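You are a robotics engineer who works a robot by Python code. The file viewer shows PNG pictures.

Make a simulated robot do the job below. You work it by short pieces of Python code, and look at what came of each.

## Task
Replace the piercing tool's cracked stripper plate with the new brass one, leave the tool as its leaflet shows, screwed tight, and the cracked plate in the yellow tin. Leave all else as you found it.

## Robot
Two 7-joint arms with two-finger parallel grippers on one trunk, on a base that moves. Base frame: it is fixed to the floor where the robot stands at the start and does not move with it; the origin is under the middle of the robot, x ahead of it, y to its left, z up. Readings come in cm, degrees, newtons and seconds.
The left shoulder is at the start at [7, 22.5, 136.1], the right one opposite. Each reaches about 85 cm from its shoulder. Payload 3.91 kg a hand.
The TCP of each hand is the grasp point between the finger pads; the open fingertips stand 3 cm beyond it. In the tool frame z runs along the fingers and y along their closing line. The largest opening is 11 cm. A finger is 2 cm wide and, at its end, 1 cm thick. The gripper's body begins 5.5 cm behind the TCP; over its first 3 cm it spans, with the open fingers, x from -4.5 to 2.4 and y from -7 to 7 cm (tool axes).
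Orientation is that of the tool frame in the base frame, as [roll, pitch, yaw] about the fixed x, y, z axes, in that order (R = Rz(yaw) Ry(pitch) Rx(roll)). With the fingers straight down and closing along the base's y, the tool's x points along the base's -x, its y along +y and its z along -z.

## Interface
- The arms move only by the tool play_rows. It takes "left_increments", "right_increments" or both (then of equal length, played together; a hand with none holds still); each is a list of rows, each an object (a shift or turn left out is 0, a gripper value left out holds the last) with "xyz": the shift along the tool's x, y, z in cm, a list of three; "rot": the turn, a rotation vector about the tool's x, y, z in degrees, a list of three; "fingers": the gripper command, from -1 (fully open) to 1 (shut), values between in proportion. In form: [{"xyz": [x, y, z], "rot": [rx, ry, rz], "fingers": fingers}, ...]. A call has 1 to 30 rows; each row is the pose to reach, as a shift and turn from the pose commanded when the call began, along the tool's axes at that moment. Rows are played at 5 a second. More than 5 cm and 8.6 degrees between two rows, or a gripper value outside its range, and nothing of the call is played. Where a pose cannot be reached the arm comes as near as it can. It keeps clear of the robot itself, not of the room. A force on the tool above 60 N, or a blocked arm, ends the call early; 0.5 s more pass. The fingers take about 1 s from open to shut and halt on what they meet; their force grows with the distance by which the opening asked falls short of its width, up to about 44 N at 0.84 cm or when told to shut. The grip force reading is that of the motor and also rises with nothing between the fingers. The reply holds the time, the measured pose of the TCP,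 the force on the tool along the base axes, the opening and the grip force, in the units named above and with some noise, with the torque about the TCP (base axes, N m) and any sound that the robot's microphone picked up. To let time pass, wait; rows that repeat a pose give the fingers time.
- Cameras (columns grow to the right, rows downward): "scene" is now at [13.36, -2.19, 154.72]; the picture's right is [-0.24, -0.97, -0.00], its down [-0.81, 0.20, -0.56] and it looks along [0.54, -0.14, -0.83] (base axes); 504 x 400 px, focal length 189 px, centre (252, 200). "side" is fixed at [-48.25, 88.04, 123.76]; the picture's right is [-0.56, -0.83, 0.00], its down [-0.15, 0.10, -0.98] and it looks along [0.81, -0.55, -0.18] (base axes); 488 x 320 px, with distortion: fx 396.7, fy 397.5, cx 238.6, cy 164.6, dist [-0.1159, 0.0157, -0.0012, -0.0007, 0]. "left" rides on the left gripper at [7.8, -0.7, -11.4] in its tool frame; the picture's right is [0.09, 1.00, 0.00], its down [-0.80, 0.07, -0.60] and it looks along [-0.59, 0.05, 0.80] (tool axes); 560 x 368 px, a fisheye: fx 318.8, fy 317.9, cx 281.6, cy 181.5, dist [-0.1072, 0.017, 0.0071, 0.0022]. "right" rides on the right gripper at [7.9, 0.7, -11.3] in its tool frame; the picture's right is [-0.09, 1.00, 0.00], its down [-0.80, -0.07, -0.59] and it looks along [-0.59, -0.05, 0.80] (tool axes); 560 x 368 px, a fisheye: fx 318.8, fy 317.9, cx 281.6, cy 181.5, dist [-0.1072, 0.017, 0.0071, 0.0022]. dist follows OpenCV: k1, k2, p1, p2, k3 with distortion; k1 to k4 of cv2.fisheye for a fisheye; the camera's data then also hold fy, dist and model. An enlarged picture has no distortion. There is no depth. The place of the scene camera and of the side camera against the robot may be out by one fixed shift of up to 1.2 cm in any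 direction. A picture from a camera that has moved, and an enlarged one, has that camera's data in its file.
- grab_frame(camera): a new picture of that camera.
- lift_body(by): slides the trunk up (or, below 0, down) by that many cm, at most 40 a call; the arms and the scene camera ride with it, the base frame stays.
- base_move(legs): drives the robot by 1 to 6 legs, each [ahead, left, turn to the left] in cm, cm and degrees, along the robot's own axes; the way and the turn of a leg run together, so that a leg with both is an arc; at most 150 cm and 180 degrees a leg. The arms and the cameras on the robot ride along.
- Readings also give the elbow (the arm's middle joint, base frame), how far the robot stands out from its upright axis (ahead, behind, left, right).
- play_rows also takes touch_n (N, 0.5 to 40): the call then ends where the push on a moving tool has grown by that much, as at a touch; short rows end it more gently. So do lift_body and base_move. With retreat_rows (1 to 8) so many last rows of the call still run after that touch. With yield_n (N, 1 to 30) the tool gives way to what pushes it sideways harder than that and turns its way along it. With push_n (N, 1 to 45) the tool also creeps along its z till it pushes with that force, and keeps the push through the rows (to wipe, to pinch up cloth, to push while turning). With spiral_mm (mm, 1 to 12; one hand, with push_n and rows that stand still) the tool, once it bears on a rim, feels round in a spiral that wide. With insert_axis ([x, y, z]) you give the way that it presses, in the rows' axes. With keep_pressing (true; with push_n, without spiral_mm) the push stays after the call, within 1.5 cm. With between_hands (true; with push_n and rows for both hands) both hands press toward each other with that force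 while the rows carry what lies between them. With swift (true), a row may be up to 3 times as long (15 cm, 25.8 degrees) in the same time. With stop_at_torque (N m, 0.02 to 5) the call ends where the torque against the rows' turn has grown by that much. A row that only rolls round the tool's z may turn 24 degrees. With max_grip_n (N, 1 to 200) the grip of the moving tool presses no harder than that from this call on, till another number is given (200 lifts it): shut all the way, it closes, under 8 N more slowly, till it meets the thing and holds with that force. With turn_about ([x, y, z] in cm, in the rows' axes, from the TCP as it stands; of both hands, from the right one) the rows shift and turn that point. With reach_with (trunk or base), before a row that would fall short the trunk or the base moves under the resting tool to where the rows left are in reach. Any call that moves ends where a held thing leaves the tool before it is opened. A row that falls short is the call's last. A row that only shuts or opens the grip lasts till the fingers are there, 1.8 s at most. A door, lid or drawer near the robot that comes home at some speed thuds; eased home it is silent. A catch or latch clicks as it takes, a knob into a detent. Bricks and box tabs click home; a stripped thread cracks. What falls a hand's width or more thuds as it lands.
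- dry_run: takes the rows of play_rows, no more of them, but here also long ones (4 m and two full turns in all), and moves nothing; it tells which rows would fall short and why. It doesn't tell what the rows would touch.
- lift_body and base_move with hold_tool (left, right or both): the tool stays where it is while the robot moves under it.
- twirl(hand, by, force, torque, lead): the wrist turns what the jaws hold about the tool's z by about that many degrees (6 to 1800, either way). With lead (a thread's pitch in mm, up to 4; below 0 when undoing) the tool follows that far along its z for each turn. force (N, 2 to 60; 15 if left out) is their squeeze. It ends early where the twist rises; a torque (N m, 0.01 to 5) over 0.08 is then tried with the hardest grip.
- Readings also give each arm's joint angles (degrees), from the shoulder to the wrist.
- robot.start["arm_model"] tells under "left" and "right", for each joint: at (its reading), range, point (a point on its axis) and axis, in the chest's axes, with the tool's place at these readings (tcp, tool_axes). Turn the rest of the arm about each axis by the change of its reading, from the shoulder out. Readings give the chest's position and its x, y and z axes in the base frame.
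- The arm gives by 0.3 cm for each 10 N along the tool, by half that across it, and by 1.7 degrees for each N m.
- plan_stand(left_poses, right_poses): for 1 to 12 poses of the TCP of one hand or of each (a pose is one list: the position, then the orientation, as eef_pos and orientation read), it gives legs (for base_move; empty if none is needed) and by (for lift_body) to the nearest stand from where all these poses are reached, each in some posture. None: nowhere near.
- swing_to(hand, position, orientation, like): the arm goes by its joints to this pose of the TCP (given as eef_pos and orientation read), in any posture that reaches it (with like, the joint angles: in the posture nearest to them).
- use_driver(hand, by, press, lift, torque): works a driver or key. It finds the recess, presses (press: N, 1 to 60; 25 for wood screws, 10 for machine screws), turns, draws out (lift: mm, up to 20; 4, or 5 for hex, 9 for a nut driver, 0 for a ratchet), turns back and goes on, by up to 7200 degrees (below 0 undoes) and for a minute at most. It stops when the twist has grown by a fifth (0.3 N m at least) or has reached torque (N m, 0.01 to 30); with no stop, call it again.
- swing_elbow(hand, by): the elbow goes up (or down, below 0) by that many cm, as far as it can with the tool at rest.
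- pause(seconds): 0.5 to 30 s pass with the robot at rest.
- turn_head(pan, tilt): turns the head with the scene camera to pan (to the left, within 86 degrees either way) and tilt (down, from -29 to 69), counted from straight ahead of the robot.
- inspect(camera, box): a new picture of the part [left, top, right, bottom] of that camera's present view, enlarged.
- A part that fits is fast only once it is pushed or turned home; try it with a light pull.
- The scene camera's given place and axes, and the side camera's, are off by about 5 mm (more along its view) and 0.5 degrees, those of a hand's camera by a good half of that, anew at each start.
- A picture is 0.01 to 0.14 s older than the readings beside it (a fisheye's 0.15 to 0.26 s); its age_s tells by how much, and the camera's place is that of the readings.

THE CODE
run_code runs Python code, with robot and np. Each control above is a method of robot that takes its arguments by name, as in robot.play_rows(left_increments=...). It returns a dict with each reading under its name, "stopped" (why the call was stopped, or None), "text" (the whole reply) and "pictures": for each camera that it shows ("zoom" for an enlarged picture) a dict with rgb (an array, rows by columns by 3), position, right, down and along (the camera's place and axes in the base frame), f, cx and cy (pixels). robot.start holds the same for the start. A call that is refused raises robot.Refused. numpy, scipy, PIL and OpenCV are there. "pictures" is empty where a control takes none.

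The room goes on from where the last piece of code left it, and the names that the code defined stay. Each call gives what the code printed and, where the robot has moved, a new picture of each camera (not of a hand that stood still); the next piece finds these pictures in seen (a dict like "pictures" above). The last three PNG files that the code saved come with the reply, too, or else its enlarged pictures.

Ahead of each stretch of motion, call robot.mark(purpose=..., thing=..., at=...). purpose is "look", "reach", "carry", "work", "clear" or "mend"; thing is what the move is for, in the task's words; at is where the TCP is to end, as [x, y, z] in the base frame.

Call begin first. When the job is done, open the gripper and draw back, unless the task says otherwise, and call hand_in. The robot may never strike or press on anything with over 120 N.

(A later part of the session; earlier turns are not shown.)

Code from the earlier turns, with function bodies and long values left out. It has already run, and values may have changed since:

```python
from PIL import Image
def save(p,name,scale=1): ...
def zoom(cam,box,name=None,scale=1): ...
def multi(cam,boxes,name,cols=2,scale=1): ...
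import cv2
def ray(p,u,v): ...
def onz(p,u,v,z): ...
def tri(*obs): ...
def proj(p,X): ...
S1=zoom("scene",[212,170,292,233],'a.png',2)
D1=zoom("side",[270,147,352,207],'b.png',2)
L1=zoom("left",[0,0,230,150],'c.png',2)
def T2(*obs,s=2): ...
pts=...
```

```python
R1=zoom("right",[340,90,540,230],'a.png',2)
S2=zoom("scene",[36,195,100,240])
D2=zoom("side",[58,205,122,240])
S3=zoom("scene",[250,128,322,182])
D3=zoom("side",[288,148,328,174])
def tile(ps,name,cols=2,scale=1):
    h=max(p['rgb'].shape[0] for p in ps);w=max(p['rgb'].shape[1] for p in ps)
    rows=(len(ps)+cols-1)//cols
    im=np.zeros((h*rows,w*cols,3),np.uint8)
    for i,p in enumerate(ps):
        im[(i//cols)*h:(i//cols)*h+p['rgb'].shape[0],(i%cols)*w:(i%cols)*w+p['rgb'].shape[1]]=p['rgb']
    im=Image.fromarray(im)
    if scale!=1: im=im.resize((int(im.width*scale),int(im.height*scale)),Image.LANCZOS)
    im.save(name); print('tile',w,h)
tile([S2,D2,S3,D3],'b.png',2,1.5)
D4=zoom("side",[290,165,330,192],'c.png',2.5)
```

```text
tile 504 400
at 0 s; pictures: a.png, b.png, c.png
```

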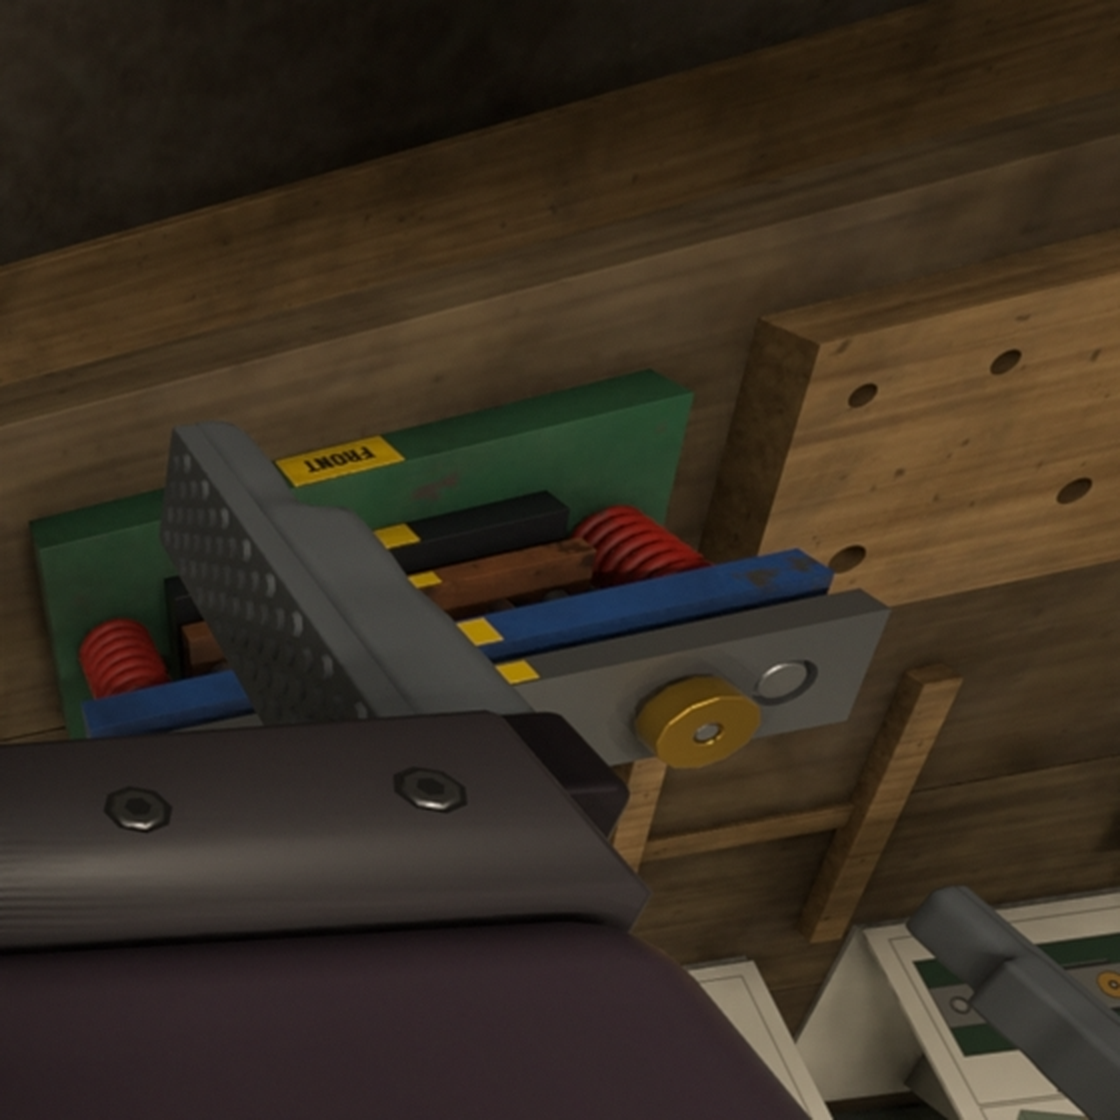

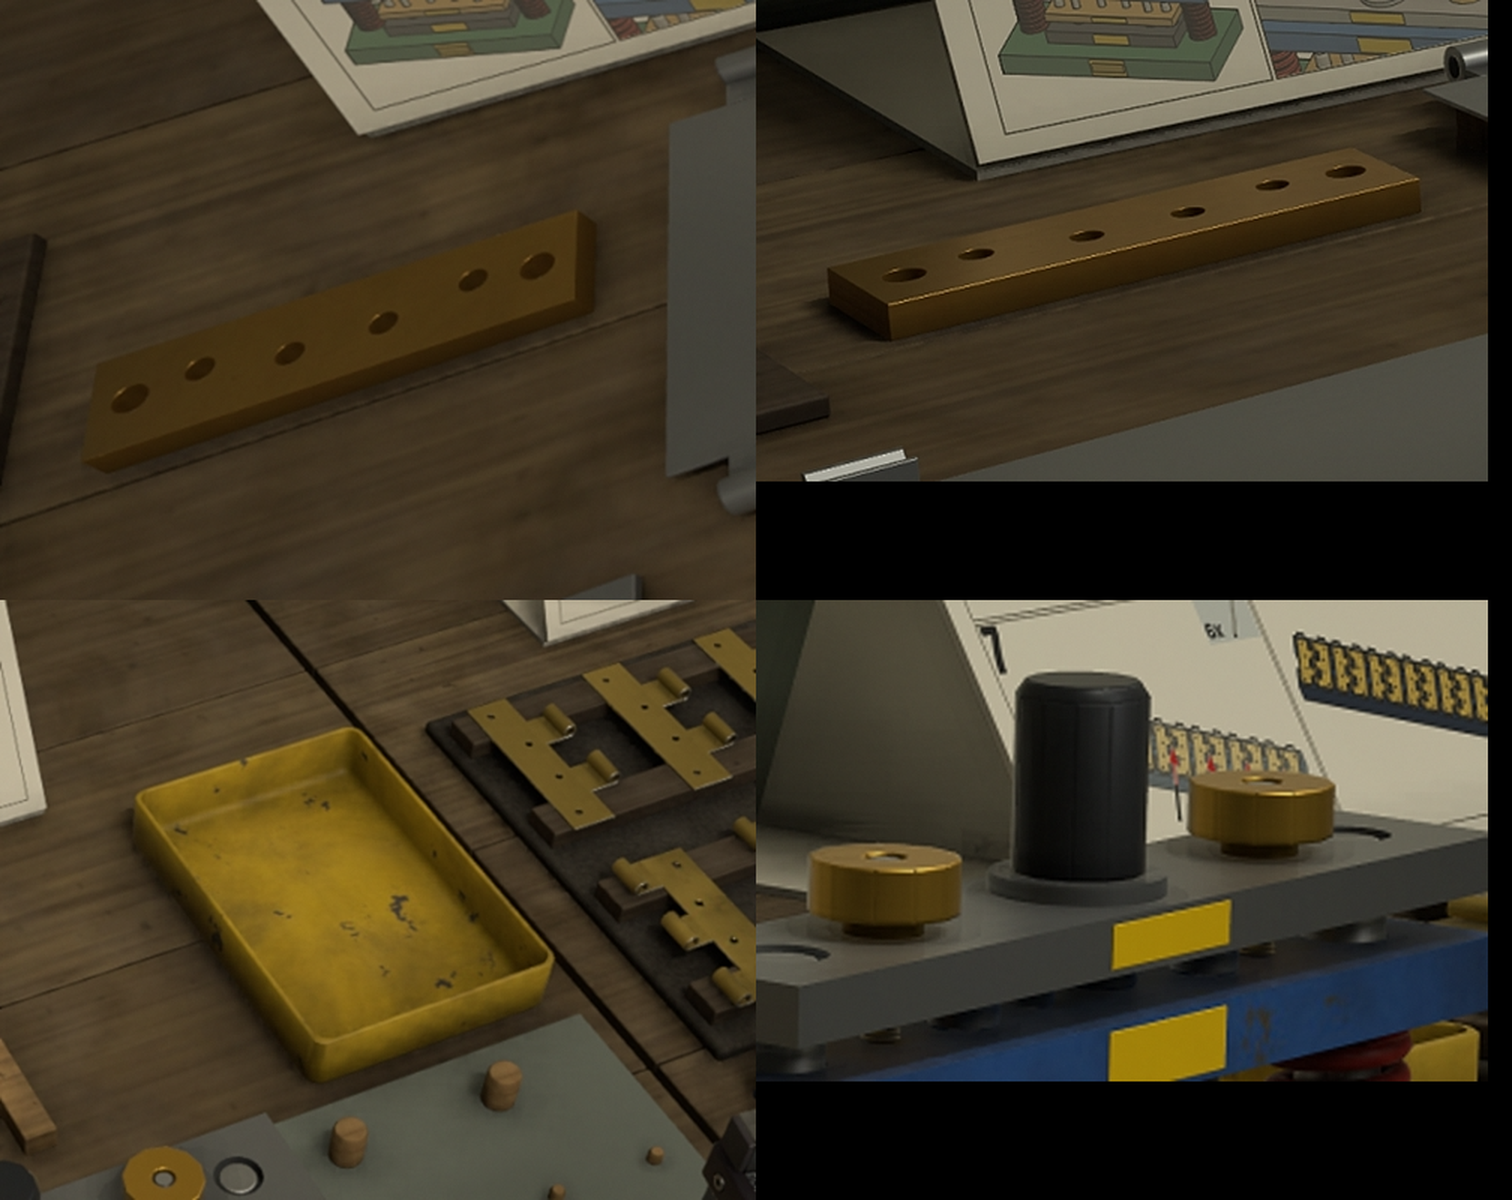

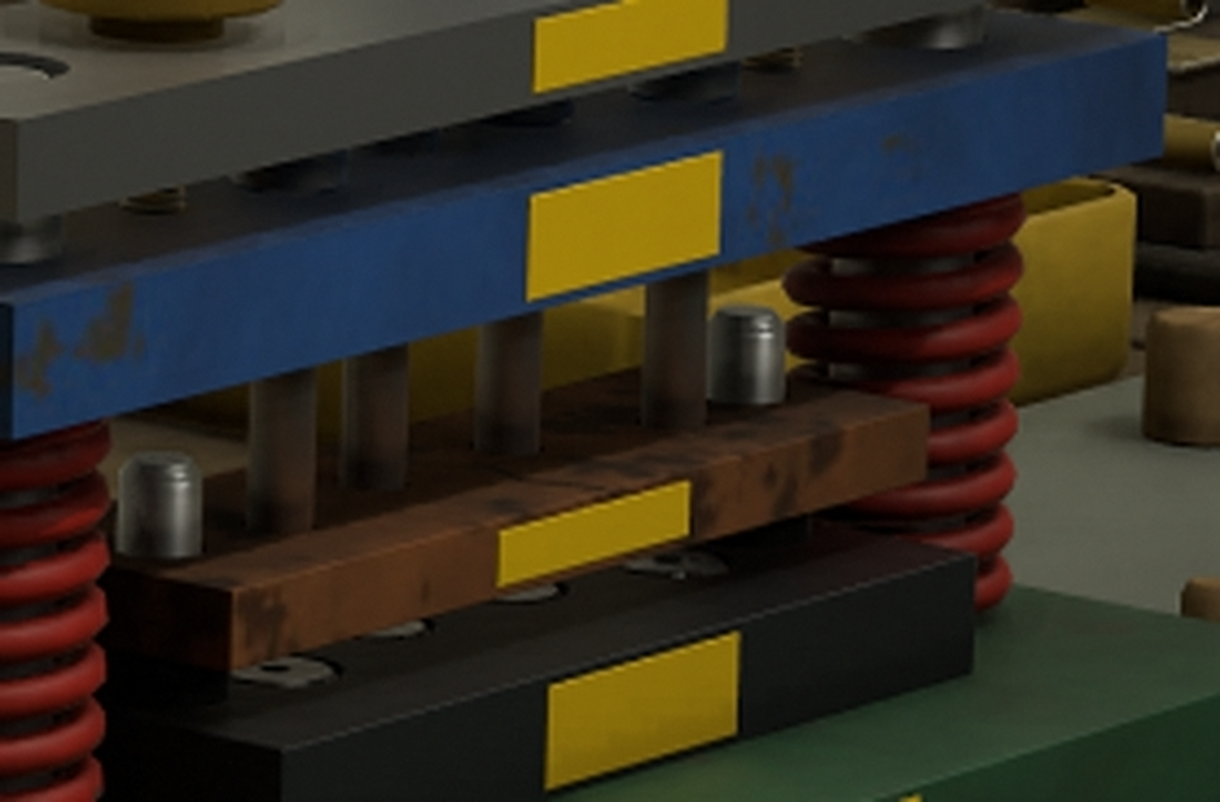

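```python
from scipy.optimize import least_squares
from scipy.spatial.transform import Rotation as Rot
pts['top FL'].append((R1,889,608)); pts['top BL'].append((R1,846,719)); pts['base FL'].append((R1,693,394)); pts['base FLb'].append((R1,651,370))
pts['nutL'].append((R1,707,732)); pts['postL'].append((R1,784,680)); pts['blue FL bot'].append((R1,798,548)); pts['blue FL top'].append((R1,833,574)); pts['base FR'].append((R1,38,548)); pts['die FL top'].append((R1,569,511))
obs={k:[(p,(u+.5)/2-.5,(v+.5)/2-.5) for p,u,v in o] for k,o in pts.items()}
def b15(p,u,v,ox=0,oy=0): return (p,(u+.5)/1.5-.5-ox,(v+.5)/1.5-.5-oy)
for k,(a,b) in {'n h1':((130,398),(904,274)),'n h2':((200,368),(976,254)),'n h3':((289,353),(1087,235)),'n h4':((383,322),(1187,211)),'n h5':((472,280),(1272,184)),'n h6':((537,265),(1345,171)),
  'n FL':((83,459),(888,304)),'n BL':((98,364),(828,270)),'n FR':((575,300),(1419,179)),'n BR':((579,210),(1356,148)),'n FLb':((107,473),(891,340)),'leaf':((358,134),(979,165))}.items():
    obs[k]=[b15(S2,*a),b15(D2,*b,ox=504)]
camof=lambda p: 0 if abs(p['position'][2]-154.7)<1 else 1 if p['position'][0]<-40 else 2 if p['position'][1]>0 else 3
def adj(p,d):
    q=dict(p);R=Rot.from_rotvec(np.radians(d[3:])).as_matrix()
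    q['position']=np.array(p['position'])+d[:3]
    for k in('right','down','along'): q[k]=R@np.array(p[k])
    return q
names=list(obs)
X0=np.array([tri(*obs[k])[0] for k in names])
sig=np.array([[.8,.8,.8,.4,.4,.4],[.8,.8,.8,.4,.4,.4],[.2,.2,.2,.22,.22,.22],[.2,.2,.2,.22,.22,.22]])
def res(x):
    C=x[:24].reshape(4,6);X=x[24:].reshape(-1,3);r=list((C/sig).ravel())
    for k,P in zip(names,X):
        for p,u,v in obs[k]:
            r+=list((proj(adj(p,C[camof(p)]),P)-[u,v])/0.8)
    I=lambda k:X[names.index(k)]
    for a,b in [('top FL','top FR'),('top FL','top BL'),('base FL','base FR'),('base FL','base BL'),('base FLb','n FLb'),('n FL','n BR')]: r.append((I(a)[2]-I(b)[2])/0.03)
    r+=list((I('top FL')-I('blue FL bot'))[:2]/0.05)
    return np.array(r)
s=least_squares(res,np.r_[np.zeros(24),X0.ravel()],loss='soft_l1')
C=s.x[:24].reshape(4,6);XX=dict(zip(names,s.x[24:].reshape(-1,3)))
print(C,np.sqrt(np.mean(s.fun**2)))
for k in names: print(k,XX[k])
S3a=adj(S3,C[0])
for z in (87.5,88.5):
  print([onz(*b15(S3a,u,v,oy=400),z) for u,v in [(133,795),(355,724),(558,962),(313,1048)]])
```

```text
[[ 0.29 -0.14 -0.92 -0.11 -0.32 -0.23]
 [-0.33  0.09 -0.8   0.14 -0.04 -0.1 ]
 [-0.15  0.03 -0.13 -0.42  0.01  0.12]
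 [ 0.16 -0.03  0.41  0.03 -0.01 -0.24]] 0.500769029816508
top FL [51.48 -1.01 96.84]
top FR [ 55.81 -24.6   96.85]
top BL [55.97 -0.21 96.85]
base FL [48.35 -1.63 87.04]
base FLb [48.33 -1.65 84.67]
base FR [ 52.65 -25.15  87.02]
base BL [59.14  0.3  87.03]
nutL [54.72 -6.14 98.39]
nutR [ 57.08 -18.77  98.33]
shank [ 55.8  -12.42 101.23]
postL [54.12 -2.97 96.83]
strip FL top [52.68 -5.63 90.46]
strip FL bot [52.67 -5.65 89.5 ]
strip FR top [ 55.24 -19.85  90.49]
die FL top [51.88 -5.75 88.66]
die FR top [ 54.37 -19.98  88.68]
blue FL top [51.56 -1.04 94.72]
blue FL bot [51.46 -1.   93.12]
blue FR bot [ 55.88 -24.75  93.09]
n h1 [66.68 68.45 85.65]
n h2 [67.36 66.54 85.64]
n h3 [67.22 63.75 85.66]
n h4 [67.77 61.   85.65]
n h5 [68.81 58.44 85.66]
n h6 [68.92 56.41 85.63]
n FL [64.59 69.25 85.61]
n BL [68.42 70.   85.58]
n FR [67.14 54.86 85.58]
n BR [71.01 55.5  85.61]
n FLb [64.52 69.26 84.67]
leaf [76.94 64.49 85.17]
[array([ 89.8 , -27.62,  87.5 ]), array([ 92.27, -40.31,  87.5 ]), array([ 73.52, -43.66,  87.5 ]), array([ 71.17, -30.72,  87.5 ])]
[array([ 88.66, -27.24,  88.5 ]), array([ 91.09, -39.74,  88.5 ]), array([ 72.62, -43.03,  88.5 ]), array([ 70.3 , -30.29,  88.5 ])]
at 0 s; pictures: none, as the robot has not moved
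```

```python
S4=zoom("scene",[130,190,370,380],'a.png',2)
D5=zoom("side",[200,160,488,320],'b.png',2)
TH=np.radians(10.4); e1=np.array([np.cos(TH),np.sin(TH),0]); e2=np.array([-np.sin(TH),np.cos(TH),0]); e3=np.array([0,0,1.])
ab=lambda P:np.array([P@e1,P@e2,P[2]])
W=lambda a,b,z:a*e1+b*e2+z*e3
def b2(p,u,v): return (p,(u+.5)/2-.5,(v+.5)/2-.5)
L1a=adj(L1,C[2])
print('edge',[ab(onz(*b2(L1a,u,v),84.67)) for u,v in [(0,570),(550,482),(1100,396)]])
print('base robot',[onz(*b2(L1a,u,v),z) for u,v in [(838,10),(948,290),(1070,397)] for z in (25,)])
for k in ['shank','n h1','n h6','top FL','top FR','top BL','strip FL top','strip FR top','die FL top']: print(k,ab(XX[k]))
print(robot.plan_stand(left_poses=[[67.8,62.4,88,180,0,100.4]]))
print(robot.plan_stand(left_poses=[[81.5,-35.5,88.5,180,0,190.4]]))
```

```text
edge [array([ 42.91, -47.33,  84.67]), array([ 42.83, -24.39,  84.67]), array([42.8 , -4.23, 84.67])]
base robot [array([  6.55, -24.5 ,  25.  ]), array([ 18.7, -17.7,  25. ]), array([23.8 , -6.45, 25.  ])]
shank [ 52.64 -22.29 101.23]
n h1 [77.94 55.29 85.65]
n h6 [77.97 43.04 85.63]
top FL [ 50.45 -10.29  96.84]
top FR [ 50.45 -34.27  96.85]
top BL [ 55.02 -10.31  96.85]
strip FL top [ 50.8  -15.04  90.46]
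strip FR top [ 50.75 -29.5   90.49]
die FL top [ 49.99 -15.02  88.66]
{'stopped': None, 'text': 'legs: [[15.0, 15.0, 0.0]]\nby: -20.0', 'legs': [[15.0, 15.0, 0.0]], 'by': -20.0, 'pictures': {}}
{'stopped': None, 'text': 'legs: [[30.0, -30.0, 0.0]]\nby: -20.0', 'legs': [[30.0, -30.0, 0.0]], 'by': -20.0, 'pictures': {}}
at 0 s; pictures: scene, side, a.png, b.png
```

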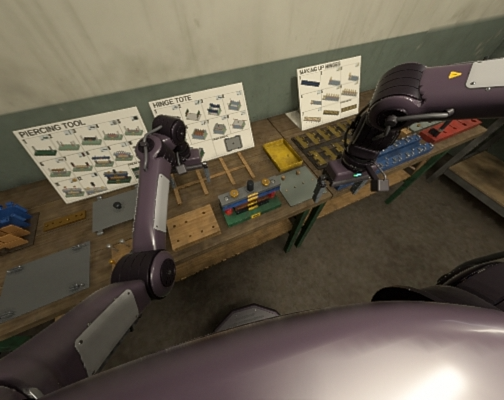

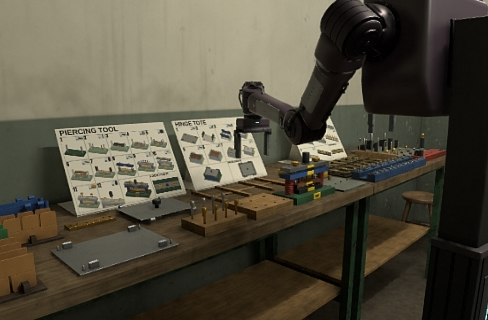

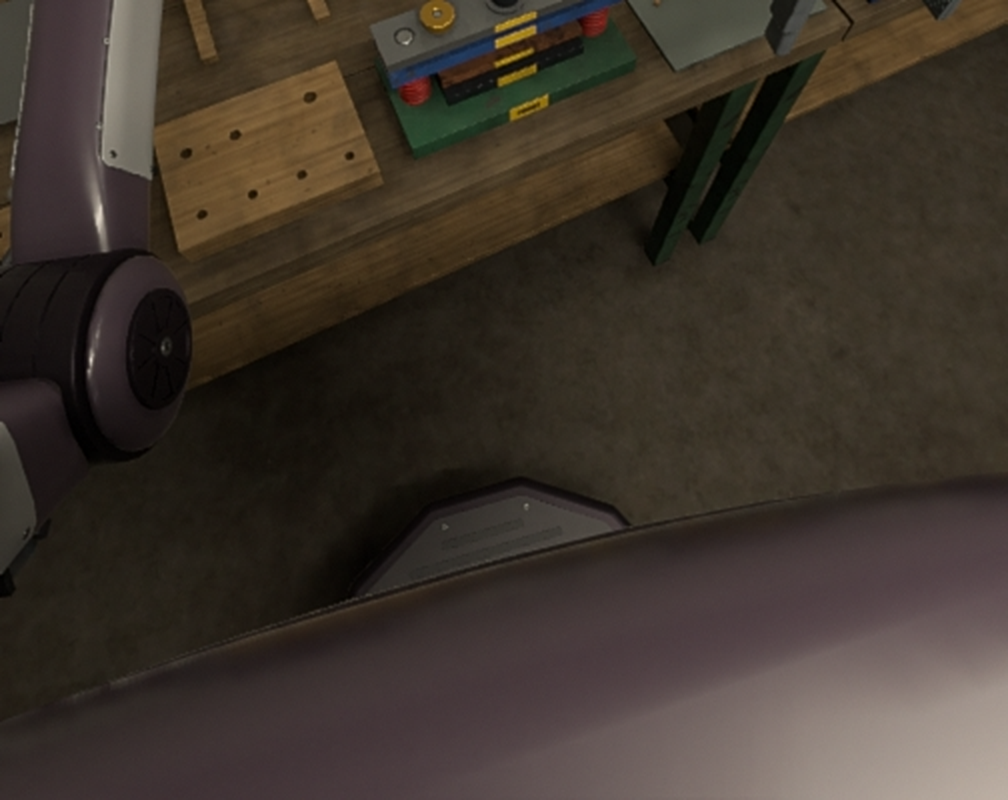

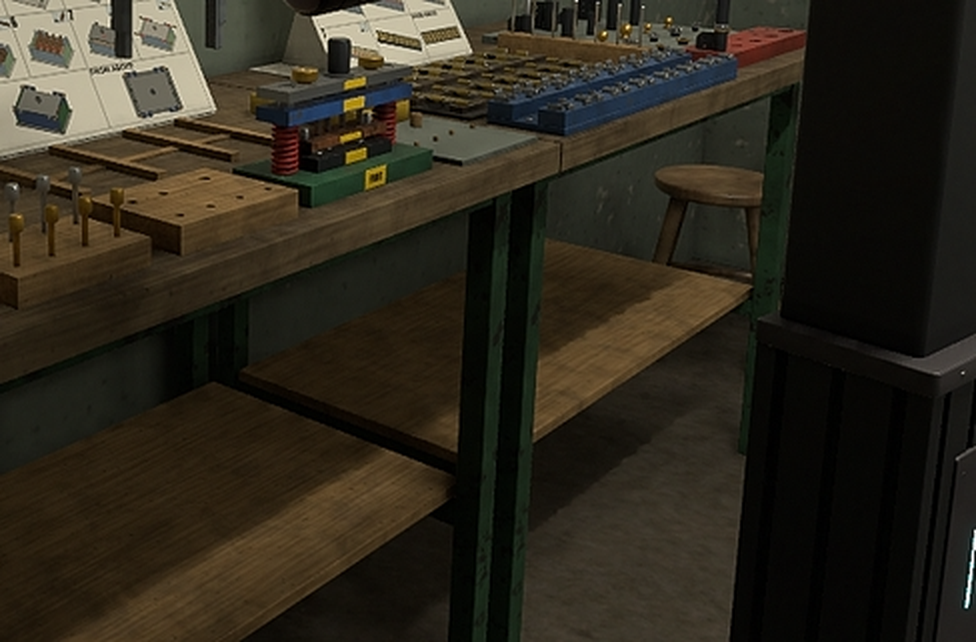

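```python
S4a=adj(S4,C[0]);D5a=adj(D5,C[1])
print('leg foot',ab(onz(*b2(S4a,656,266),0)),ab(onz(*b2(S4a,702,244),0)))
print('shelf',[ (z,ab(onz(*b2(S4a,400,297),z)),ab(onz(*b2(D5a,350,560),z))) for z in (25,30,35,40)])
print('base',[(z,onz(*b2(S4a,522,477),z),onz(*b2(S4a,430,505),z)) for z in (15,25)])
AM=robot.start['arm_model']
def fk(h,q):
    m=AM[h];Tm=np.eye(4);ptsj=[]
    for i in range(7):
        a=np.array(m['axis'][i]);a=a/np.linalg.norm(a);p=np.array(m['point'][i])
        ptsj.append((Tm@np.r_[p,1])[:3])
        R=Rot.from_rotvec(a*np.radians(q[i]-m['at'][i])).as_matrix()
        M=np.eye(4);M[:3,:3]=R;M[:3,3]=p-R@p
        Tm=Tm@M
    return (Tm@np.r_[m['tcp'],1])[:3],Tm[:3,:3]@np.array(m['tool_axes']).T,ptsj
def Rdown(th): # th: turn about base z from the start orientation
    return Rot.from_euler('xyz',[180,0,180+th],degrees=True).as_matrix()
def ik(h,P,R,stand,zc,q0):
    Rb=Rot.from_euler('z',stand[2],degrees=True).as_matrix()
    Pc=Rb.T@(np.array(P)-np.array([stand[0],stand[1],zc]))-[0.63,-0.29,0];Rc=Rb.T@R
    rg=np.array(AM[h]['range']);q0=np.clip(q0,rg[:,0]+1,rg[:,1]-1)
    def f(q):
        p,r,_=fk(h,q);return np.r_[p-Pc,20*Rot.from_matrix(r@Rc.T).as_rotvec(),0.002*(q-q0)]
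    s=least_squares(f,q0,bounds=(rg[:,0],rg[:,1]))
    el=Rb@(fk(h,s.x)[2][3]+[0.63,-0.29,0])+[stand[0],stand[1],zc]
    return np.round(s.x),round(float(np.linalg.norm(s.fun[:6])),2),el
qL=np.array(robot.start['left_joint angles']);qR=np.array(robot.start['right_joint angles'])
def st(a,b,hd=10.4): p=W(a,b,0);return (p[0],p[1],hd)
for zc in (136,125):
  for a,b in [(8,-22),(12,-22),(12,-10)]:
    print(zc,a,b)
    for th in (100.4,-79.6):
        print('  R top',th,*ik('right',W(52.73,-22.3,97),Rdown(th),st(a,b),zc,qR-[0,0,0,0,0,0,th]))
        print('  L str',th,*ik('left',W(52.73,-22.3,92.4),Rdown(th),st(a,b),zc,qL+[0,0,0,0,0,0,th]))
```

```text
leg foot [ 47.95 -51.85   0.  ] [ 47.96 -62.47  -0.  ]
shelf [(25, array([55.15, -4.17, 25.  ]), array([ 60.69, -39.4 ,  25.  ])), (30, array([53.51, -4.19, 30.  ]), array([ 55.97, -32.52,  30.  ])), (35, array([51.88, -4.21, 35.  ]), array([ 51.24, -25.63,  35.  ])), (40, array([50.24, -4.24, 40.  ]), array([ 46.52, -18.75,  40.  ]))]
base [(15, array([26.31, -7.01, 15.  ]), array([26.15,  7.43, 15.  ])), (25, array([25.39, -6.68, 25.  ]), array([25.25,  6.73, 25.  ]))]
136 8 -22
  R top 100.4 [-66. 147.  43. 118. -32.   2.  79.] 12.28 [ 49.45 -51.67 145.41]
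  L str 100.4 [  10.  -10.  -21.   86.  -32. -101.  144.] 0.0 [ 22.72  -1.53 107.4 ]
  R top -79.6 [-66. 114.  11. 142.  15. -35. 172.] 26.26 [ 39.91 -65.66 139.52]
  L str -79.6 [  10.  -10.  -21.   86.  -32. -101.  -36.] 0.0 [ 22.72  -1.53 107.4 ]
136 12 -22
  R top 100.4 [-66. 147.  43. 122. -33.  -0.  81.] 11.54 [ 53.38 -50.95 145.41]
  L str 100.4 [   3.   -9.  -24.   94.  -32. -102.  146.] 0.0 [ 23.12  -0.71 106.63]
  R top -79.6 [   2.  -13.  -21.  100.  -35. -110.  144.] 0.0 [ 28.59 -32.44 107.13]
  L str -79.6 [   3.   -9.  -24.   94.  -32. -102.  -34.] 0.0 [ 23.12  -0.71 106.63]
136 12 -10
  R top 100.4 [-66. 147.  37. 118. -38.   1.  76.] 4.62 [ 51.22 -39.29 145.24]
  L str 100.4 [ 14. -16. -38.  76. -24. -98. 155.] 0.0 [ 26.85   7.9  108.86]
  R top -79.6 [  -4.  -10.   -5.  111.  -31. -111.  124.] 0.0 [ 23.73 -23.12 106.52]
  L str -79.6 [ 14. -16. -38.  76. -24. -98. -25.] 0.0 [ 26.85   7.9  108.86]
125 8 -22
  R top 100.4 [-66. 147.  60. 116. -50.   9.  83.] 8.04 [ 49.38 -51.37 134.92]
  L str 100.4 [  14.   -8.  -30.  100.   -0. -115.  121.] 0.61 [24.56 -0.61 96.83]
  R top -79.6 [-66. 129.  13. 144.  32. -47. 172.] 24.88 [ 45.11 -60.4  131.26]
  L str -79.6 [  14.   -8.  -30.  100.   -0. -115.  -59.] 0.61 [24.55 -0.61 96.83]
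125 12 -22
  R top 100.4 [-66. 147.  62. 121. -52.   8.  88.] 7.31 [ 53.31 -50.63 134.96]
  L str 100.4 [   8.   -5.  -34.  108.   -0. -115.  124.] 1.15 [25.13  1.01 95.78]
  R top -79.6 [-66. 123.  12. 144.  26. -40. 172.] 24.0 [ 47.05 -62.05 130.17]
  L str -79.6 [   8.   -5.  -34.  108.   -0. -115.  -56.] 1.15 [25.13  1.02 95.78]
125 12 -10
  R top 100.4 [-66. 147.  59. 117. -65.  10.  81.] 0.28 [ 51.16 -38.87 134.86]
  L str 100.4 [  14.  -23.  -34.   87.  -24. -115.  151.] 0.0 [27.2   4.61 99.17]
  R top -79.6 [  -1.    0.  -17.  126.   -0. -115.  107.] 3.85 [ 25.82 -27.97  95.04]
  L str -79.6 [  14.  -23.  -34.   87.  -24. -115.  -28.] 0.0 [27.2   4.61 99.17]
at 0 s; pictures: none, as the robot has not moved
```

```python
from scipy.spatial.transform import Slerp
from scipy.interpolate import PchipInterpolator
last=dict(robot.start)
def upd(r):
    global last
    for k,v in r.items():
        if k not in('pictures',): last[k]=v
    return r
def pose(h): return np.array(last[h+'_eef_pos'],float),Rot.from_euler('xyz',last[h+'_orientation'],degrees=True).as_matrix()
def row(P0,R0,P,R,f=None):
    d={'xyz':[float(x) for x in R0.T@(np.array(P)-P0)],'rot':[float(x) for x in Rot.from_matrix(R0.T@R).as_rotvec(degrees=True)]}
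    if f is not None: d['fingers']=float(np.clip(f,-1,1))
    return d
def fing(w): return 1-2*w/11.0
def dry(h,way,off=(0,0,0)):
    P0,R0=pose(h)
    rows=[row(P0,R0,np.array(P)-off,Rdown(th)) for P,th in way]
    return robot.dry_run(**{h+'_increments':rows})['text']
TC=np.array([55.87,-12.41,0])
for off in [(0,0,0),(16,5,0),(16,5,-6),(17,0,-8)]:
    o=np.array(off);print('stand',off)
    print(' R',dry('right',[(TC+[0,0,110],100.4),(TC+[0,0,97],100.4),(TC+[0,0,110],100.4),([50,-45,110],100.4)],o))
    print(' L',dry('left',[(TC+[0,0,104],-79.6),(TC+[0,0,92.3],-79.6)],o))
    print(' L+',dry('left',[(TC+[0,0,104],100.4),(TC+[0,0,92.3],100.4)],o))
    print(' Lnew',dry('left',[([67.8,62.4,100],100.4),([67.8,62.4,87.8],100.4)],o))
```

```text
stand (0, 0, 0)
 R right hand would fall short: row 1, 2, 3, 4 (row 1: joint 1, 2 at its end (1 is at the shoulder); short by 7.5 cm and 27.0 degrees; another posture of the arm reaches the last pose; with reach_with the robot looks for a place from which the rows are in reach)
 L left hand would fall short: row 1, 2 (row 1: the arm would meet the robot's body; short by 20.5 cm and 79.0 degrees; no clear posture reaches the last pose from here; it does with the base 0.0 cm ahead and -10.0 to the left; it does with the tool turned by [-9.0, -12.0, 0.0] degrees about the base axes; with reach_with the robot looks for a place from which the rows are in reach)
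 L+ left hand would fall short: row 1, 2 (row 1: the arm would meet the robot's body; short by 16.7 cm and 81.0 degrees; no clear posture reaches the last pose from here; it does with the base 10.0 cm ahead and 0.0 to the left; it does with the tool turned by [5.0, -30.0, 0.0] degrees about the base axes; with reach_with the robot looks for a place from which the rows are in reach)
 Lnew left hand would fall short: row 1, 2 (row 1: the arm is stretched; short by 14.7 cm and 27.0 degrees; no clear posture reaches the last pose from here; it does with the base 14.1 cm ahead and 14.1 to the left; with reach_with the robot looks for a place from which the rows are in reach)
stand (16, 5, 0)
 R right hand would fall short: row 2 (row 2: joint 1, 2 at its end (1 is at the shoulder); short by 3.3 cm and 0.0 degrees; another posture of the arm reaches the last pose; with reach_with the robot looks for a place from which the rows are in reach)
 L left hand would fall short: row 1, 2 (row 1: the arm would meet the robot's body; short by 32.3 cm and 79.0 degrees; the last pose is in reach with the trunk moved by -15.0 cm; with reach_with the robot looks for a place from which the rows are in reach)
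 L+ left hand would fall short: row 1, 2 (row 1: the arm would meet the robot's body; short by 30.7 cm and 94.0 degrees; the last pose is in reach with the trunk moved by -15.0 cm; with reach_with the robot looks for a place from which the rows are in reach)
 Lnew every row is in reach
stand (16, 5, -6)
 R every row is in reach
 L left hand would fall short: row 1, 2 (row 1: the arm would meet the robot's body; short by 32.9 cm and 79.0 degrees; the last pose is in reach with the trunk moved by -10.0 cm; with reach_with the robot looks for a place from which the rows are in reach)
 L+ left hand would fall short: row 1, 2 (row 1: the arm would meet the robot's body; short by 31.3 cm and 94.0 degrees; the last pose is in reach with the trunk moved by -10.0 cm; with reach_with the robot looks for a place from which the rows are in reach)
 Lnew every row is in reach
stand (17, 0, -8)
 R right hand would fall short: row 2 (row 2: joint 1, 2 at its end (1 is at the shoulder); short by 2.2 cm and 0.0 degrees; another posture of the arm reaches the last pose; with reach_with the robot looks for a place from which the rows are in reach)
 L left hand would fall short: row 1, 2 (row 1: the arm would meet the robot's body; short by 30.6 cm and 79.0 degrees; the last pose is in reach with the trunk moved by -5.0 cm; with reach_with the robot looks for a place from which the rows are in reach)
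 L+ left hand would fall short: row 1, 2 (row 1: the arm would meet the robot's body; short by 29.0 cm and 94.0 degrees; the last pose is in reach with the trunk moved by -5.0 cm; with reach_with the robot looks for a place from which the rows are in reach)
 Lnew every row is in reach
at 0 s; pictures: scene, side
```

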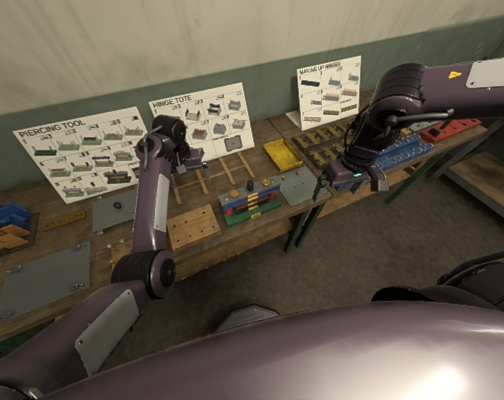

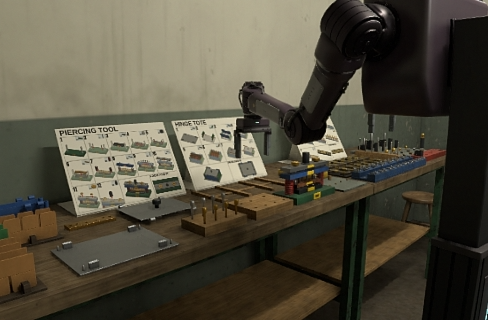

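```python
def short(t):
    if 'every row' in t: return 'ok'
    s='body' if "robot's body" in t else 'str' if 'stretched' in t else 'jnt' if 'joint' in t else '?'
    return s+('*' if 'another posture' in t else '')
for dz in (0,8):
  print('trunk down',dz,'LEFT  y:',[20,10,5,0,-5,-10])
  for x in (35,42,50,56):
    print('  x',x,[short(dry('left',[([x,y,104+dz],-90),([x,y,92.3+dz],-90)])) for y in (20,10,5,0,-5,-10)])
  print('trunk down',dz,'RIGHT y:',[-35,-25,-18,-10,-5,0])
  for x in (35,42,50,56):
    print('  x',x,[short(dry('right',[([x,y,109+dz],90),([x,y,97+dz],90)])) for y in (-35,-25,-18,-10,-5,0)])
```

```text
trunk down 0 LEFT  y: [20, 10, 5, 0, -5, -10]
  x 35 ['body*', 'body*', 'body*', 'body*', 'body*', 'body*']
  x 42 ['body*', 'body*', 'body*', 'body*', 'body*', 'body*']
  x 50 ['body*', 'body*', 'body*', 'body*', 'body*', 'body*']
  x 56 ['body*', 'body*', 'body*', 'body*', 'body*', 'body']
trunk down 0 RIGHT y: [-35, -25, -18, -10, -5, 0]
  x 35 ['ok', 'ok', 'jnt*', 'jnt*', 'jnt*', 'jnt*']
  x 42 ['ok', 'ok', 'jnt*', 'jnt*', 'jnt*', 'jnt*']
  x 50 ['ok', 'jnt*', 'jnt*', 'jnt*', 'jnt*', 'jnt*']
  x 56 ['jnt*', 'jnt*', 'jnt*', 'jnt*', 'jnt*', 'jnt']
trunk down 8 LEFT  y: [20, 10, 5, 0, -5, -10]
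  x 35 ['body*', 'body*', 'body*', 'body*', 'body*', 'body*']
  x 42 ['body*', 'body*', 'body*', 'body*', 'body*', 'body*']
  x 50 ['body*', 'body*', 'body*', 'body*', 'body*', 'body*']
  x 56 ['body*', 'body*', 'body*', 'body*', 'body*', 'body']
trunk down 8 RIGHT y: [-35, -25, -18, -10, -5, 0]
  x 35 ['ok', 'ok', 'ok', 'jnt*', 'jnt*', 'jnt*']
  x 42 ['ok', 'ok', 'ok', 'jnt*', 'jnt*', 'jnt*']
  x 50 ['ok', 'ok', 'jnt*', 'jnt*', 'jnt*', 'jnt*']
  x 56 ['ok', 'jnt*', 'jnt*', 'jnt*', 'jnt*', 'jnt*']
at 0 s; pictures: scene, side
```

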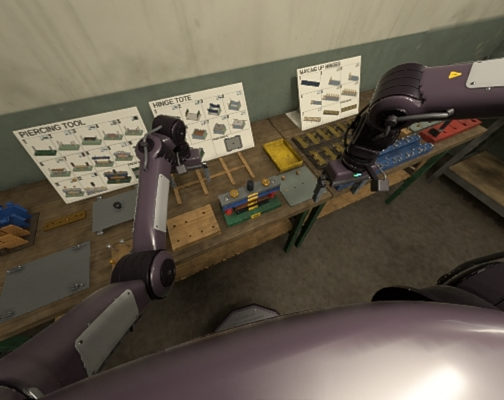

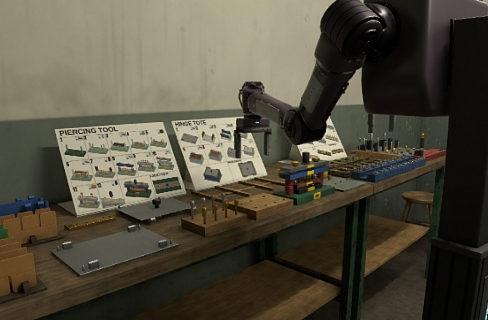

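```python
def ik_j2(h,P,R,stand,zc,j2,q0):
    Rb=Rot.from_euler('z',stand[2],degrees=True).as_matrix()
    Pc=Rb.T@(np.array(P)-np.array([stand[0],stand[1],zc]))-[0.63,-0.29,0];Rc=Rb.T@R
    rg=np.array(AM[h]['range']);q0=np.clip(np.array(q0,float),rg[:,0]+1,rg[:,1]-1)
    def f(q):
        p,r,_=fk(h,q);return np.r_[p-Pc,20*Rot.from_matrix(r@Rc.T).as_rotvec(),0.05*(q[1]-j2)]
    s=least_squares(f,q0,bounds=(rg[:,0],rg[:,1]))
    el=Rb@(fk(h,s.x)[2][3]+[0.63,-0.29,0])+[stand[0],stand[1],zc]
    return np.round(s.x),round(float(np.linalg.norm(s.fun[:6])),2),el
for stand,zc in [((16,-10,0),136),((16,-10,0),128),((16,5,0),128),((16,0,0),122)]:
    print(stand,zc)
    for j2 in (0,15,30,45,60):
        print(' R',*ik_j2('right',TC+[0,0,97],Rdown(100.4),stand,zc,j2,[30,j2,-50,90,-30,-60,0]),' L',*ik_j2('left',TC+[0,0,92.3],Rdown(-79.6),stand,zc,j2,[30,j2,-50,90,-30,-60,0]))
```

```text
(16, -10, 0) 136
 R [   4.   -0.  -34.  105.    8. -109.  -73.] 0.0 [ 26.94 -31.49 106.28]  L [  22.   -0.  -62.   84.   77. -110.  -96.] 0.0 [ 35.15  10.6  108.53]
 R [  19.   10.  -56.  101.   58. -115. -102.] 0.04 [ 33.88 -36.01 108.22]  L [  25.    1.  -66.   82.   84. -113.  -99.] 0.1 [ 36.46  10.84 109.13]
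 R [  19.   10.  -57.  101.   59. -115. -102.] 0.15 [ 34.   -36.18 108.29]  L [  25.    1.  -66.   83.   84. -113.  -99.] 0.2 [ 36.52  10.99 109.15]
 R [ 70.  19. -91.  96. -84. -19.  65.] 0.21 [ 50.36 -40.63 126.32]  L [ 62.  10. -88.  83. -82. -27.  81.] 0.28 [ 49.43  15.82 121.93]
 R [ 70.  20. -90.  96. -84. -19.  65.] 0.33 [ 50.25 -40.82 126.18]  L [ 61.  11. -88.  84. -82. -27.  81.] 0.4 [ 49.4   16.01 121.92]
(16, -10, 0) 128
 R [   5.   -3.  -32.  115.    1. -115.  -69.] 2.15 [ 27.31 -30.22  98.4 ]  L [  14.   -0.  -47.  102.   26. -115.  -58.] 0.0 [32.01 10.91 99.34]
 R [   6.   -1.  -34.  115.    6. -115.  -71.] 2.17 [ 27.87 -31.16  98.42]  L [  17.    2.  -50.  102.   34. -115.  -62.] 0.17 [32.95 11.66 99.62]
 R [   7.    1.  -36.  115.   10. -115.  -73.] 2.21 [ 28.41 -32.01  98.49]  L [  17.    2.  -52.  102.   37. -115.  -63.] 0.32 [33.3  12.02 99.74]
 R [ 87.  20. -95. 104. -84.  -4.  74.] 0.21 [ 51.93 -40.88 126.35]  L [ 78.  11. -94.  94. -84. -12.  93.] 0.28 [ 52.22  16.21 121.63]
 R [ 86.  20. -95. 105. -84.  -5.  74.] 0.34 [ 51.86 -41.09 126.22]  L [ 77.  11. -93.  94. -84. -13.  92.] 0.4 [ 52.16  16.42 121.49]
(16, 5, 0) 128
 R [  -5.    1.   -9.  126.   -0. -115.  -91.] 2.33 [ 22.39 -17.59  98.01]  L [  24.  -21.  -56.   75.   31. -108.  -51.] 0.12 [ 35.36  15.28 103.4 ]
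 R [  -5.    4.  -12.  126.    6. -115.  -94.] 2.35 [ 22.7  -19.35  98.06]  L [  24.  -20.  -56.   76.   31. -108.  -51.] 0.21 [ 35.35  15.39 103.34]
 R [ 126.   30. -144.  121.  -46.   11.   70.] 0.0 [ 45.55 -31.55 142.37]  L [ 76. -18. -93.  61. -84. -12.  89.] 0.47 [ 50.19  16.21 121.42]
 R [ 102.   45. -114.  118.  -72.    1.   61.] 0.0 [ 45.24 -37.5  132.1 ]  L [ 76. -18. -92.  61. -84. -12.  89.] 0.61 [ 50.25  16.47 121.27]
 R [ 86.  48. -95. 117. -84.  -6.  58.] 0.11 [ 44.52 -38.6  126.5 ]  L [ 76. -17. -92.  62. -84. -13.  89.] 0.74 [ 50.31  16.72 121.11]
(16, 0, 0) 122
 R [  -3.    1.  -17.  131.   -0. -115.  -83.] 5.39 [ 23.57 -22.36  92.01]  L [  18.  -17.  -46.   93.    5. -115.  -36.] 1.22 [33.49 12.43 95.63]
 R [  -2.    3.  -19.  131.    4. -115.  -84.] 5.39 [ 23.91 -23.49  92.03]  L [  19.  -16.  -47.   93.    9. -115.  -38.] 1.26 [33.86 12.83 95.64]
 R [  -2.    5.  -21.  131.    7. -115.  -85.] 5.41 [ 24.28 -24.6   92.1 ]  L [ 89.  -8. -95.  80. -84.   0.  98.] 0.33 [ 52.53  16.39 121.39]
 R [100.  39. -99. 118. -84.   6.  69.] 0.06 [ 47.43 -39.74 126.15]  L [ 89.  -7. -95.  80. -84.  -0.  98.] 0.45 [ 52.57  16.61 121.26]
 R [100.  39. -98. 118. -84.   6.  68.] 0.19 [ 47.31 -39.94 126.  ]  L [ 88.  -7. -95.  80. -84.  -1.  98.] 0.58 [ 52.61  16.83 121.13]
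at 0 s; pictures: none, as the robot has not moved
```

```python
def ik_j5(h,P,R,stand,zc,j5,q0):
    Rb=Rot.from_euler('z',stand[2],degrees=True).as_matrix()
    Pc=Rb.T@(np.array(P)-np.array([stand[0],stand[1],zc]))-[0.63,-0.29,0];Rc=Rb.T@R
    rg=np.array(AM[h]['range']);q0=np.clip(np.array(q0,float),rg[:,0]+1,rg[:,1]-1)
    def f(q):
        p,r,_=fk(h,q);return np.r_[p-Pc,20*Rot.from_matrix(r@Rc.T).as_rotvec(),0.05*(q[4]-j5)]
    s=least_squares(f,q0,bounds=(rg[:,0],rg[:,1]))
    el=Rb@(fk(h,s.x)[2][3]+[0.63,-0.29,0])+[stand[0],stand[1],zc]
    return np.round(s.x),round(float(np.linalg.norm(s.fun[:6])),2),np.round(el)
qb=[90,30,-100,90,-70,0,70]
TIN=np.array([81.5,-35.5,0]);NP=np.array([67.8,62.4,0])
for zc in (136,130):
  for name,h,P,th,stand in [('top','right',TC+[0,0,96.6],100.4,(15,-10,0)),('top up','right',TC+[0,0,108],100.4,(15,-10,0)),('hold','right',[52,-45,110],100.4,(15,-10,0)),
     ('strip','left',TC+[0,0,92.3],-79.6,(15,-10,0)),('strip up','left',TC+[0,0,104],-79.6,(15,-10,0)),('tin','left',TIN+[0,0,88.3],10.4,(24,-42,0)),('tin','left',TIN+[0,0,88.3],-169.6,(24,-42,0)),('new','left',NP+[0,0,87.8],100.4,(12,25,0)),('new','left',NP+[0,0,87.8],-79.6,(12,25,0))]:
    print(zc,name,th,[ik_j5(h,P,Rdown(th),stand,zc,j5,qb if h=='right' else qb[:6]+[np.clip(160+th,-170,170) if th<50 else -100]) for j5 in (-72,-55)])
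```

```text
136 top 100.4 [(array([  83.,   16., -107.,   96.,  -72.,   -8.,   69.]), 0.0, array([ 51., -39., 132.])), (array([  98.,    9., -125.,   99.,  -55.,    3.,   78.]), 0.0, array([ 52., -36., 139.]))]
136 top up 100.4 [(array([ 104.,   17., -109.,  106.,  -72.,    9.,   78.]), 0.0, array([ 51., -39., 143.])), (array([ 118.,   11., -124.,  109.,  -55.,   18.,   85.]), 0.0, array([ 49., -36., 149.]))]
136 hold 100.4 [(array([ 141.,   74., -147.,  123.,  -78.,    7.,   32.]), 0.04, array([ 29., -61., 142.])), (array([ 141.,   74., -147.,  122.,  -77.,    7.,   32.]), 0.16, array([ 29., -61., 142.]))]
136 strip -79.6 [(array([  75.,    7., -104.,   83.,  -72.,  -13.,   86.]), 0.0, array([ 51.,  14., 128.])), (array([  90.,    0., -125.,   87.,  -55.,    2.,   98.]), 0.0, array([ 52.,  11., 135.]))]
136 strip up -79.6 [(array([  97.,    8., -108.,   97.,  -72.,    5.,   99.]), 0.0, array([ 52.,  15., 139.])), (array([ 110.,    2., -123.,  100.,  -55.,   15.,  107.]), 0.0, array([ 51.,  12., 146.]))]
136 tin 10.4 [(array([ 63.,   1., -77.,  30., -72., -23., 123.]), 0.0, array([ 58., -21., 123.])), (array([  79.,   -2., -128.,   43.,  -55.,   18.,  155.]), 0.0, array([ 60., -22., 129.]))]
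136 tin -169.6 [(array([ 63.,   1., -77.,  30., -72., -23., -57.]), 0.0, array([ 58., -21., 123.])), (array([  79.,   -2., -128.,   43.,  -55.,   18.,  -25.]), 0.0, array([ 60., -22., 129.]))]
136 new 100.4 [(array([  58.,   37.,  -70.,   42.,  -71.,  -16., -172.]), 0.01, array([ 41.,  64., 123.])), (array([  77.,   37., -118.,   51.,  -55.,   13., -149.]), 0.0, array([ 43.,  64., 130.]))]
136 new -79.6 [(array([ 56.,  37., -64.,  41., -72., -20.,   6.]), 0.0, array([ 40.,  64., 123.])), (array([  77.,   37., -118.,   51.,  -55.,   13.,   31.]), 0.0, array([ 43.,  64., 130.]))]
130 top 100.4 [(array([  95.,   16., -109.,  102.,  -72.,    1.,   75.]), 0.0, array([ 51., -39., 132.])), (array([ 109.,   10., -125.,  105.,  -55.,   10.,   82.]), 0.0, array([ 51., -36., 139.]))]
130 top up 100.4 [(array([ 115.,   17., -109.,  108.,  -72.,   19.,   80.]), 0.0, array([ 49., -40., 142.])), (array([ 128.,   12., -123.,  111.,  -55.,   27.,   86.]), 0.0, array([ 46., -37., 147.]))]
130 hold 100.4 [(array([ 151.,   72., -147.,  123.,  -84.,   15.,   33.]), 0.41, array([ 29., -61., 139.])), (array([ 151.,   72., -147.,  123.,  -84.,   15.,   33.]), 0.41, array([ 29., -61., 139.]))]
130 strip -79.6 [(array([  87.,    7., -108.,   91.,  -72.,   -4.,   94.]), 0.0, array([ 52.,  14., 128.])), (array([ 101.,    1., -125.,   95.,  -55.,    8.,  104.]), 0.0, array([ 52.,  11., 135.]))]
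130 strip up -79.6 [(array([ 107.,    8., -108.,  101.,  -72.,   14.,  102.]), 0.0, array([ 51.,  15., 138.])), (array([ 120.,    3., -121.,  104.,  -55.,   23.,  109.]), 0.0, array([ 49.,  12., 144.]))]
130 tin 10.4 [(array([  78.,    6., -103.,   48.,  -72.,    1.,  144.]), 0.0, array([ 60., -18., 124.])), (array([  90.,    2., -130.,   57.,  -55.,   21.,  162.]), 0.0, array([ 61., -20., 129.]))]
130 tin -169.6 [(array([  78.,    6., -103.,   48.,  -72.,    1.,  -36.]), 0.0, array([ 60., -18., 124.])), (array([  90.,    2., -130.,   57.,  -55.,   21.,  -18.]), 0.0, array([ 61., -20., 129.]))]
130 new 100.4 [(array([  73.,   44.,  -92.,   56.,  -72.,   -3., -158.]), 0.0, array([ 41.,  67., 123.])), (array([  91.,   40., -129.,   63.,  -55.,   17., -142.]), 0.0, array([ 43.,  66., 129.]))]
130 new -79.6 [(array([ 73.,  44., -92.,  56., -72.,  -3.,  22.]), 0.0, array([ 41.,  67., 123.])), (array([  91.,   40., -129.,   63.,  -55.,   17.,   38.]), 0.0, array([ 43.,  66., 129.]))]
at 0 s; pictures: none, as the robot has not moved
```

```python
def simswing(h,q0,q1,stand,zc):
    for t in np.linspace(0,1,9):
        p,r,js=fk(h,q0+(q1-q0)*t);o=np.array([stand[0]+.63,stand[1]-.29,zc])
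        print('   ',p+o,'z',r[:,2],'el',js[3]+o)
S1st=(15,-10,0)
q1=ik_j5('right',TC+[0,0,108],Rdown(100.4),S1st,136,-66,qb)[0];print(q1);simswing('right',qR,q1,S1st,136)
q2=ik_j5('left',TC+[0,0,104],Rdown(-79.6),S1st,136,-66,qb)[0];print(q2);simswing('left',qL,q2,S1st,136)
```

```text
[ 109.   15. -115.  107.  -66.   13.   80.]
    [ 53.57 -43.37 112.45] z [ 0.01 -0.   -1.  ] el [ 30.88 -57.69 150.08]
    [ 53.13 -45.92 111.52] z [ 0.07  0.16 -0.98] el [ 25.51 -60.99 145.31]
    [ 53.48 -43.22 109.14] z [ 0.12  0.36 -0.93] el [ 23.67 -62.5  138.57]
    [ 54.89 -36.13 107.48] z [ 0.1   0.54 -0.83] el [ 25.85 -62.13 132.03]
    [ 55.95 -26.68 107.65] z [ 0.02  0.66 -0.75] el [ 31.32 -59.95 127.76]
    [ 55.32 -17.53 108.83] z [-0.11  0.67 -0.73] el [ 38.44 -56.16 127.13]
    [ 53.45 -11.24 109.25] z [-0.21  0.55 -0.81] el [ 45.1  -51.09 130.45]
    [ 52.68  -9.5  108.22] z [-0.19  0.31 -0.93] el [ 49.41 -45.1  136.94]
    [ 55.64 -12.68 107.62] z [-0.02 -0.   -1.  ] el [ 50.17 -38.58 144.99]
[ 102.    6. -114.   98.  -66.    9.  102.]
    [ 75.65  -2.12 104.42] z [ 0.01 -0.   -1.  ] el [ 42.17   5.78 114.66]
    [ 81.65  -8.91 114.84] z [ 0.44 -0.03 -0.9 ] el [ 44.97   6.5  117.44]
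    [ 82.38 -17.67 124.14] z [ 0.71 -0.18 -0.69] el [ 47.31   7.26 120.5 ]
    [ 78.46 -26.59 129.38] z [ 0.77 -0.39 -0.51] el [ 49.2    8.08 123.77]
    [ 71.96 -33.3  129.05] z [ 0.67 -0.58 -0.47] el [ 50.62   8.99 127.19]
    [ 65.38 -35.69 123.72] z [ 0.49 -0.66 -0.57] el [ 51.58  10.   130.72]
    [ 60.49 -32.6  115.79] z [ 0.31 -0.57 -0.76] el [ 52.07  11.13 134.32]
    [ 57.66 -24.29 108.38] z [ 0.16 -0.32 -0.93] el [ 52.08  12.38 137.95]
    [ 55.96 -12.41 104.04] z [-0. -0. -1.] el [ 51.6   13.75 141.57]
at 0 s; pictures: none, as the robot has not moved
```

```python
def Rt(th,fw=0,lf=0): # fingers tilted forward by fw, to the left by lf
    return Rot.from_euler('y',-fw,degrees=True).as_matrix()@Rot.from_euler('x',lf,degrees=True).as_matrix()@Rdown(th)
def dryR(h,way):
    P0,R0=pose(h)
    return robot.dry_run(**{h+'_increments':[row(P0,R0,P,R) for P,R in way]})['text']
E=[([41,-2.4,104],Rt(-79.6)),([41,-2.4,92.3],Rt(-79.6))]
for nm,w in {
 'left':[([60,15,104],Rt(-10))],
 'left2':[([55,20,104],Rt(-20))],
 'back':[([55,7.7,104],Rt(-10))],
 'up':[([60.8,7.7,108],Rt(-10))],
 'tilt':[([60,8,104],Rt(-10,20))],
 'tilt+':[([60,10,104],Rt(-10,30)),([50,4,104],Rt(-45,30))]+E,
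 'tilt2':[([60,12,104],Rt(-10,35)),([48,8,104],Rt(-45,35,-15))]+E,
 'l+':[([58,18,104],Rt(-20)),([48,15,104],Rt(-45))]+E,
 'l+tilt':[([58,18,104],Rt(-20,25)),([48,12,104],Rt(-45,25,-15))]+E,
 }.items(): print(nm,':',dryR('left',w))
```

```text
left : left hand would fall short: row 1 (row 1: the arm would meet the robot's body; short by 4.9 cm and 7.0 degrees; another posture of the arm reaches the last pose; with reach_with the robot looks for a place from which the rows are in reach)
left2 : left hand would fall short: row 1 (row 1: the arm would meet the robot's body; short by 13.3 cm and 19.0 degrees; another posture of the arm reaches the last pose; with reach_with the robot looks for a place from which the rows are in reach)
back : left hand would fall short: row 1 (row 1: the arm would meet the robot's body; short by 5.5 cm and 9.0 degrees; another posture of the arm reaches the last pose; with reach_with the robot looks for a place from which the rows are in reach)
up : left hand would fall short: row 1 (row 1: the arm would meet the robot's body; short by 3.8 cm and 9.0 degrees; another posture of the arm reaches the last pose; with reach_with the robot looks for a place from which the rows are in reach)
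tilt : every row is in reach
tilt+ : left hand would fall short: row 3, 4 (row 3: the arm would meet the robot's body; short by 9.9 cm and 42.0 degrees; another posture of the arm reaches the last pose; with reach_with the robot looks for a place from which the rows are in reach)
tilt2 : every row is in reach
l+ : left hand would fall short: row 1, 2, 3, 4 (row 1: the arm would meet the robot's body; short by 8.3 cm and 15.0 degrees; another posture of the arm reaches the last pose; with reach_with the robot looks for a place from which the rows are in reach)
l+tilt : left hand would fall short: row 2, 3 (row 2: the arm would meet the robot's body; short by 8.0 cm and 20.0 degrees; another posture of the arm reaches the last pose; with reach_with the robot looks for a place from which the rows are in reach)
at 0 s; pictures: scene, side
```

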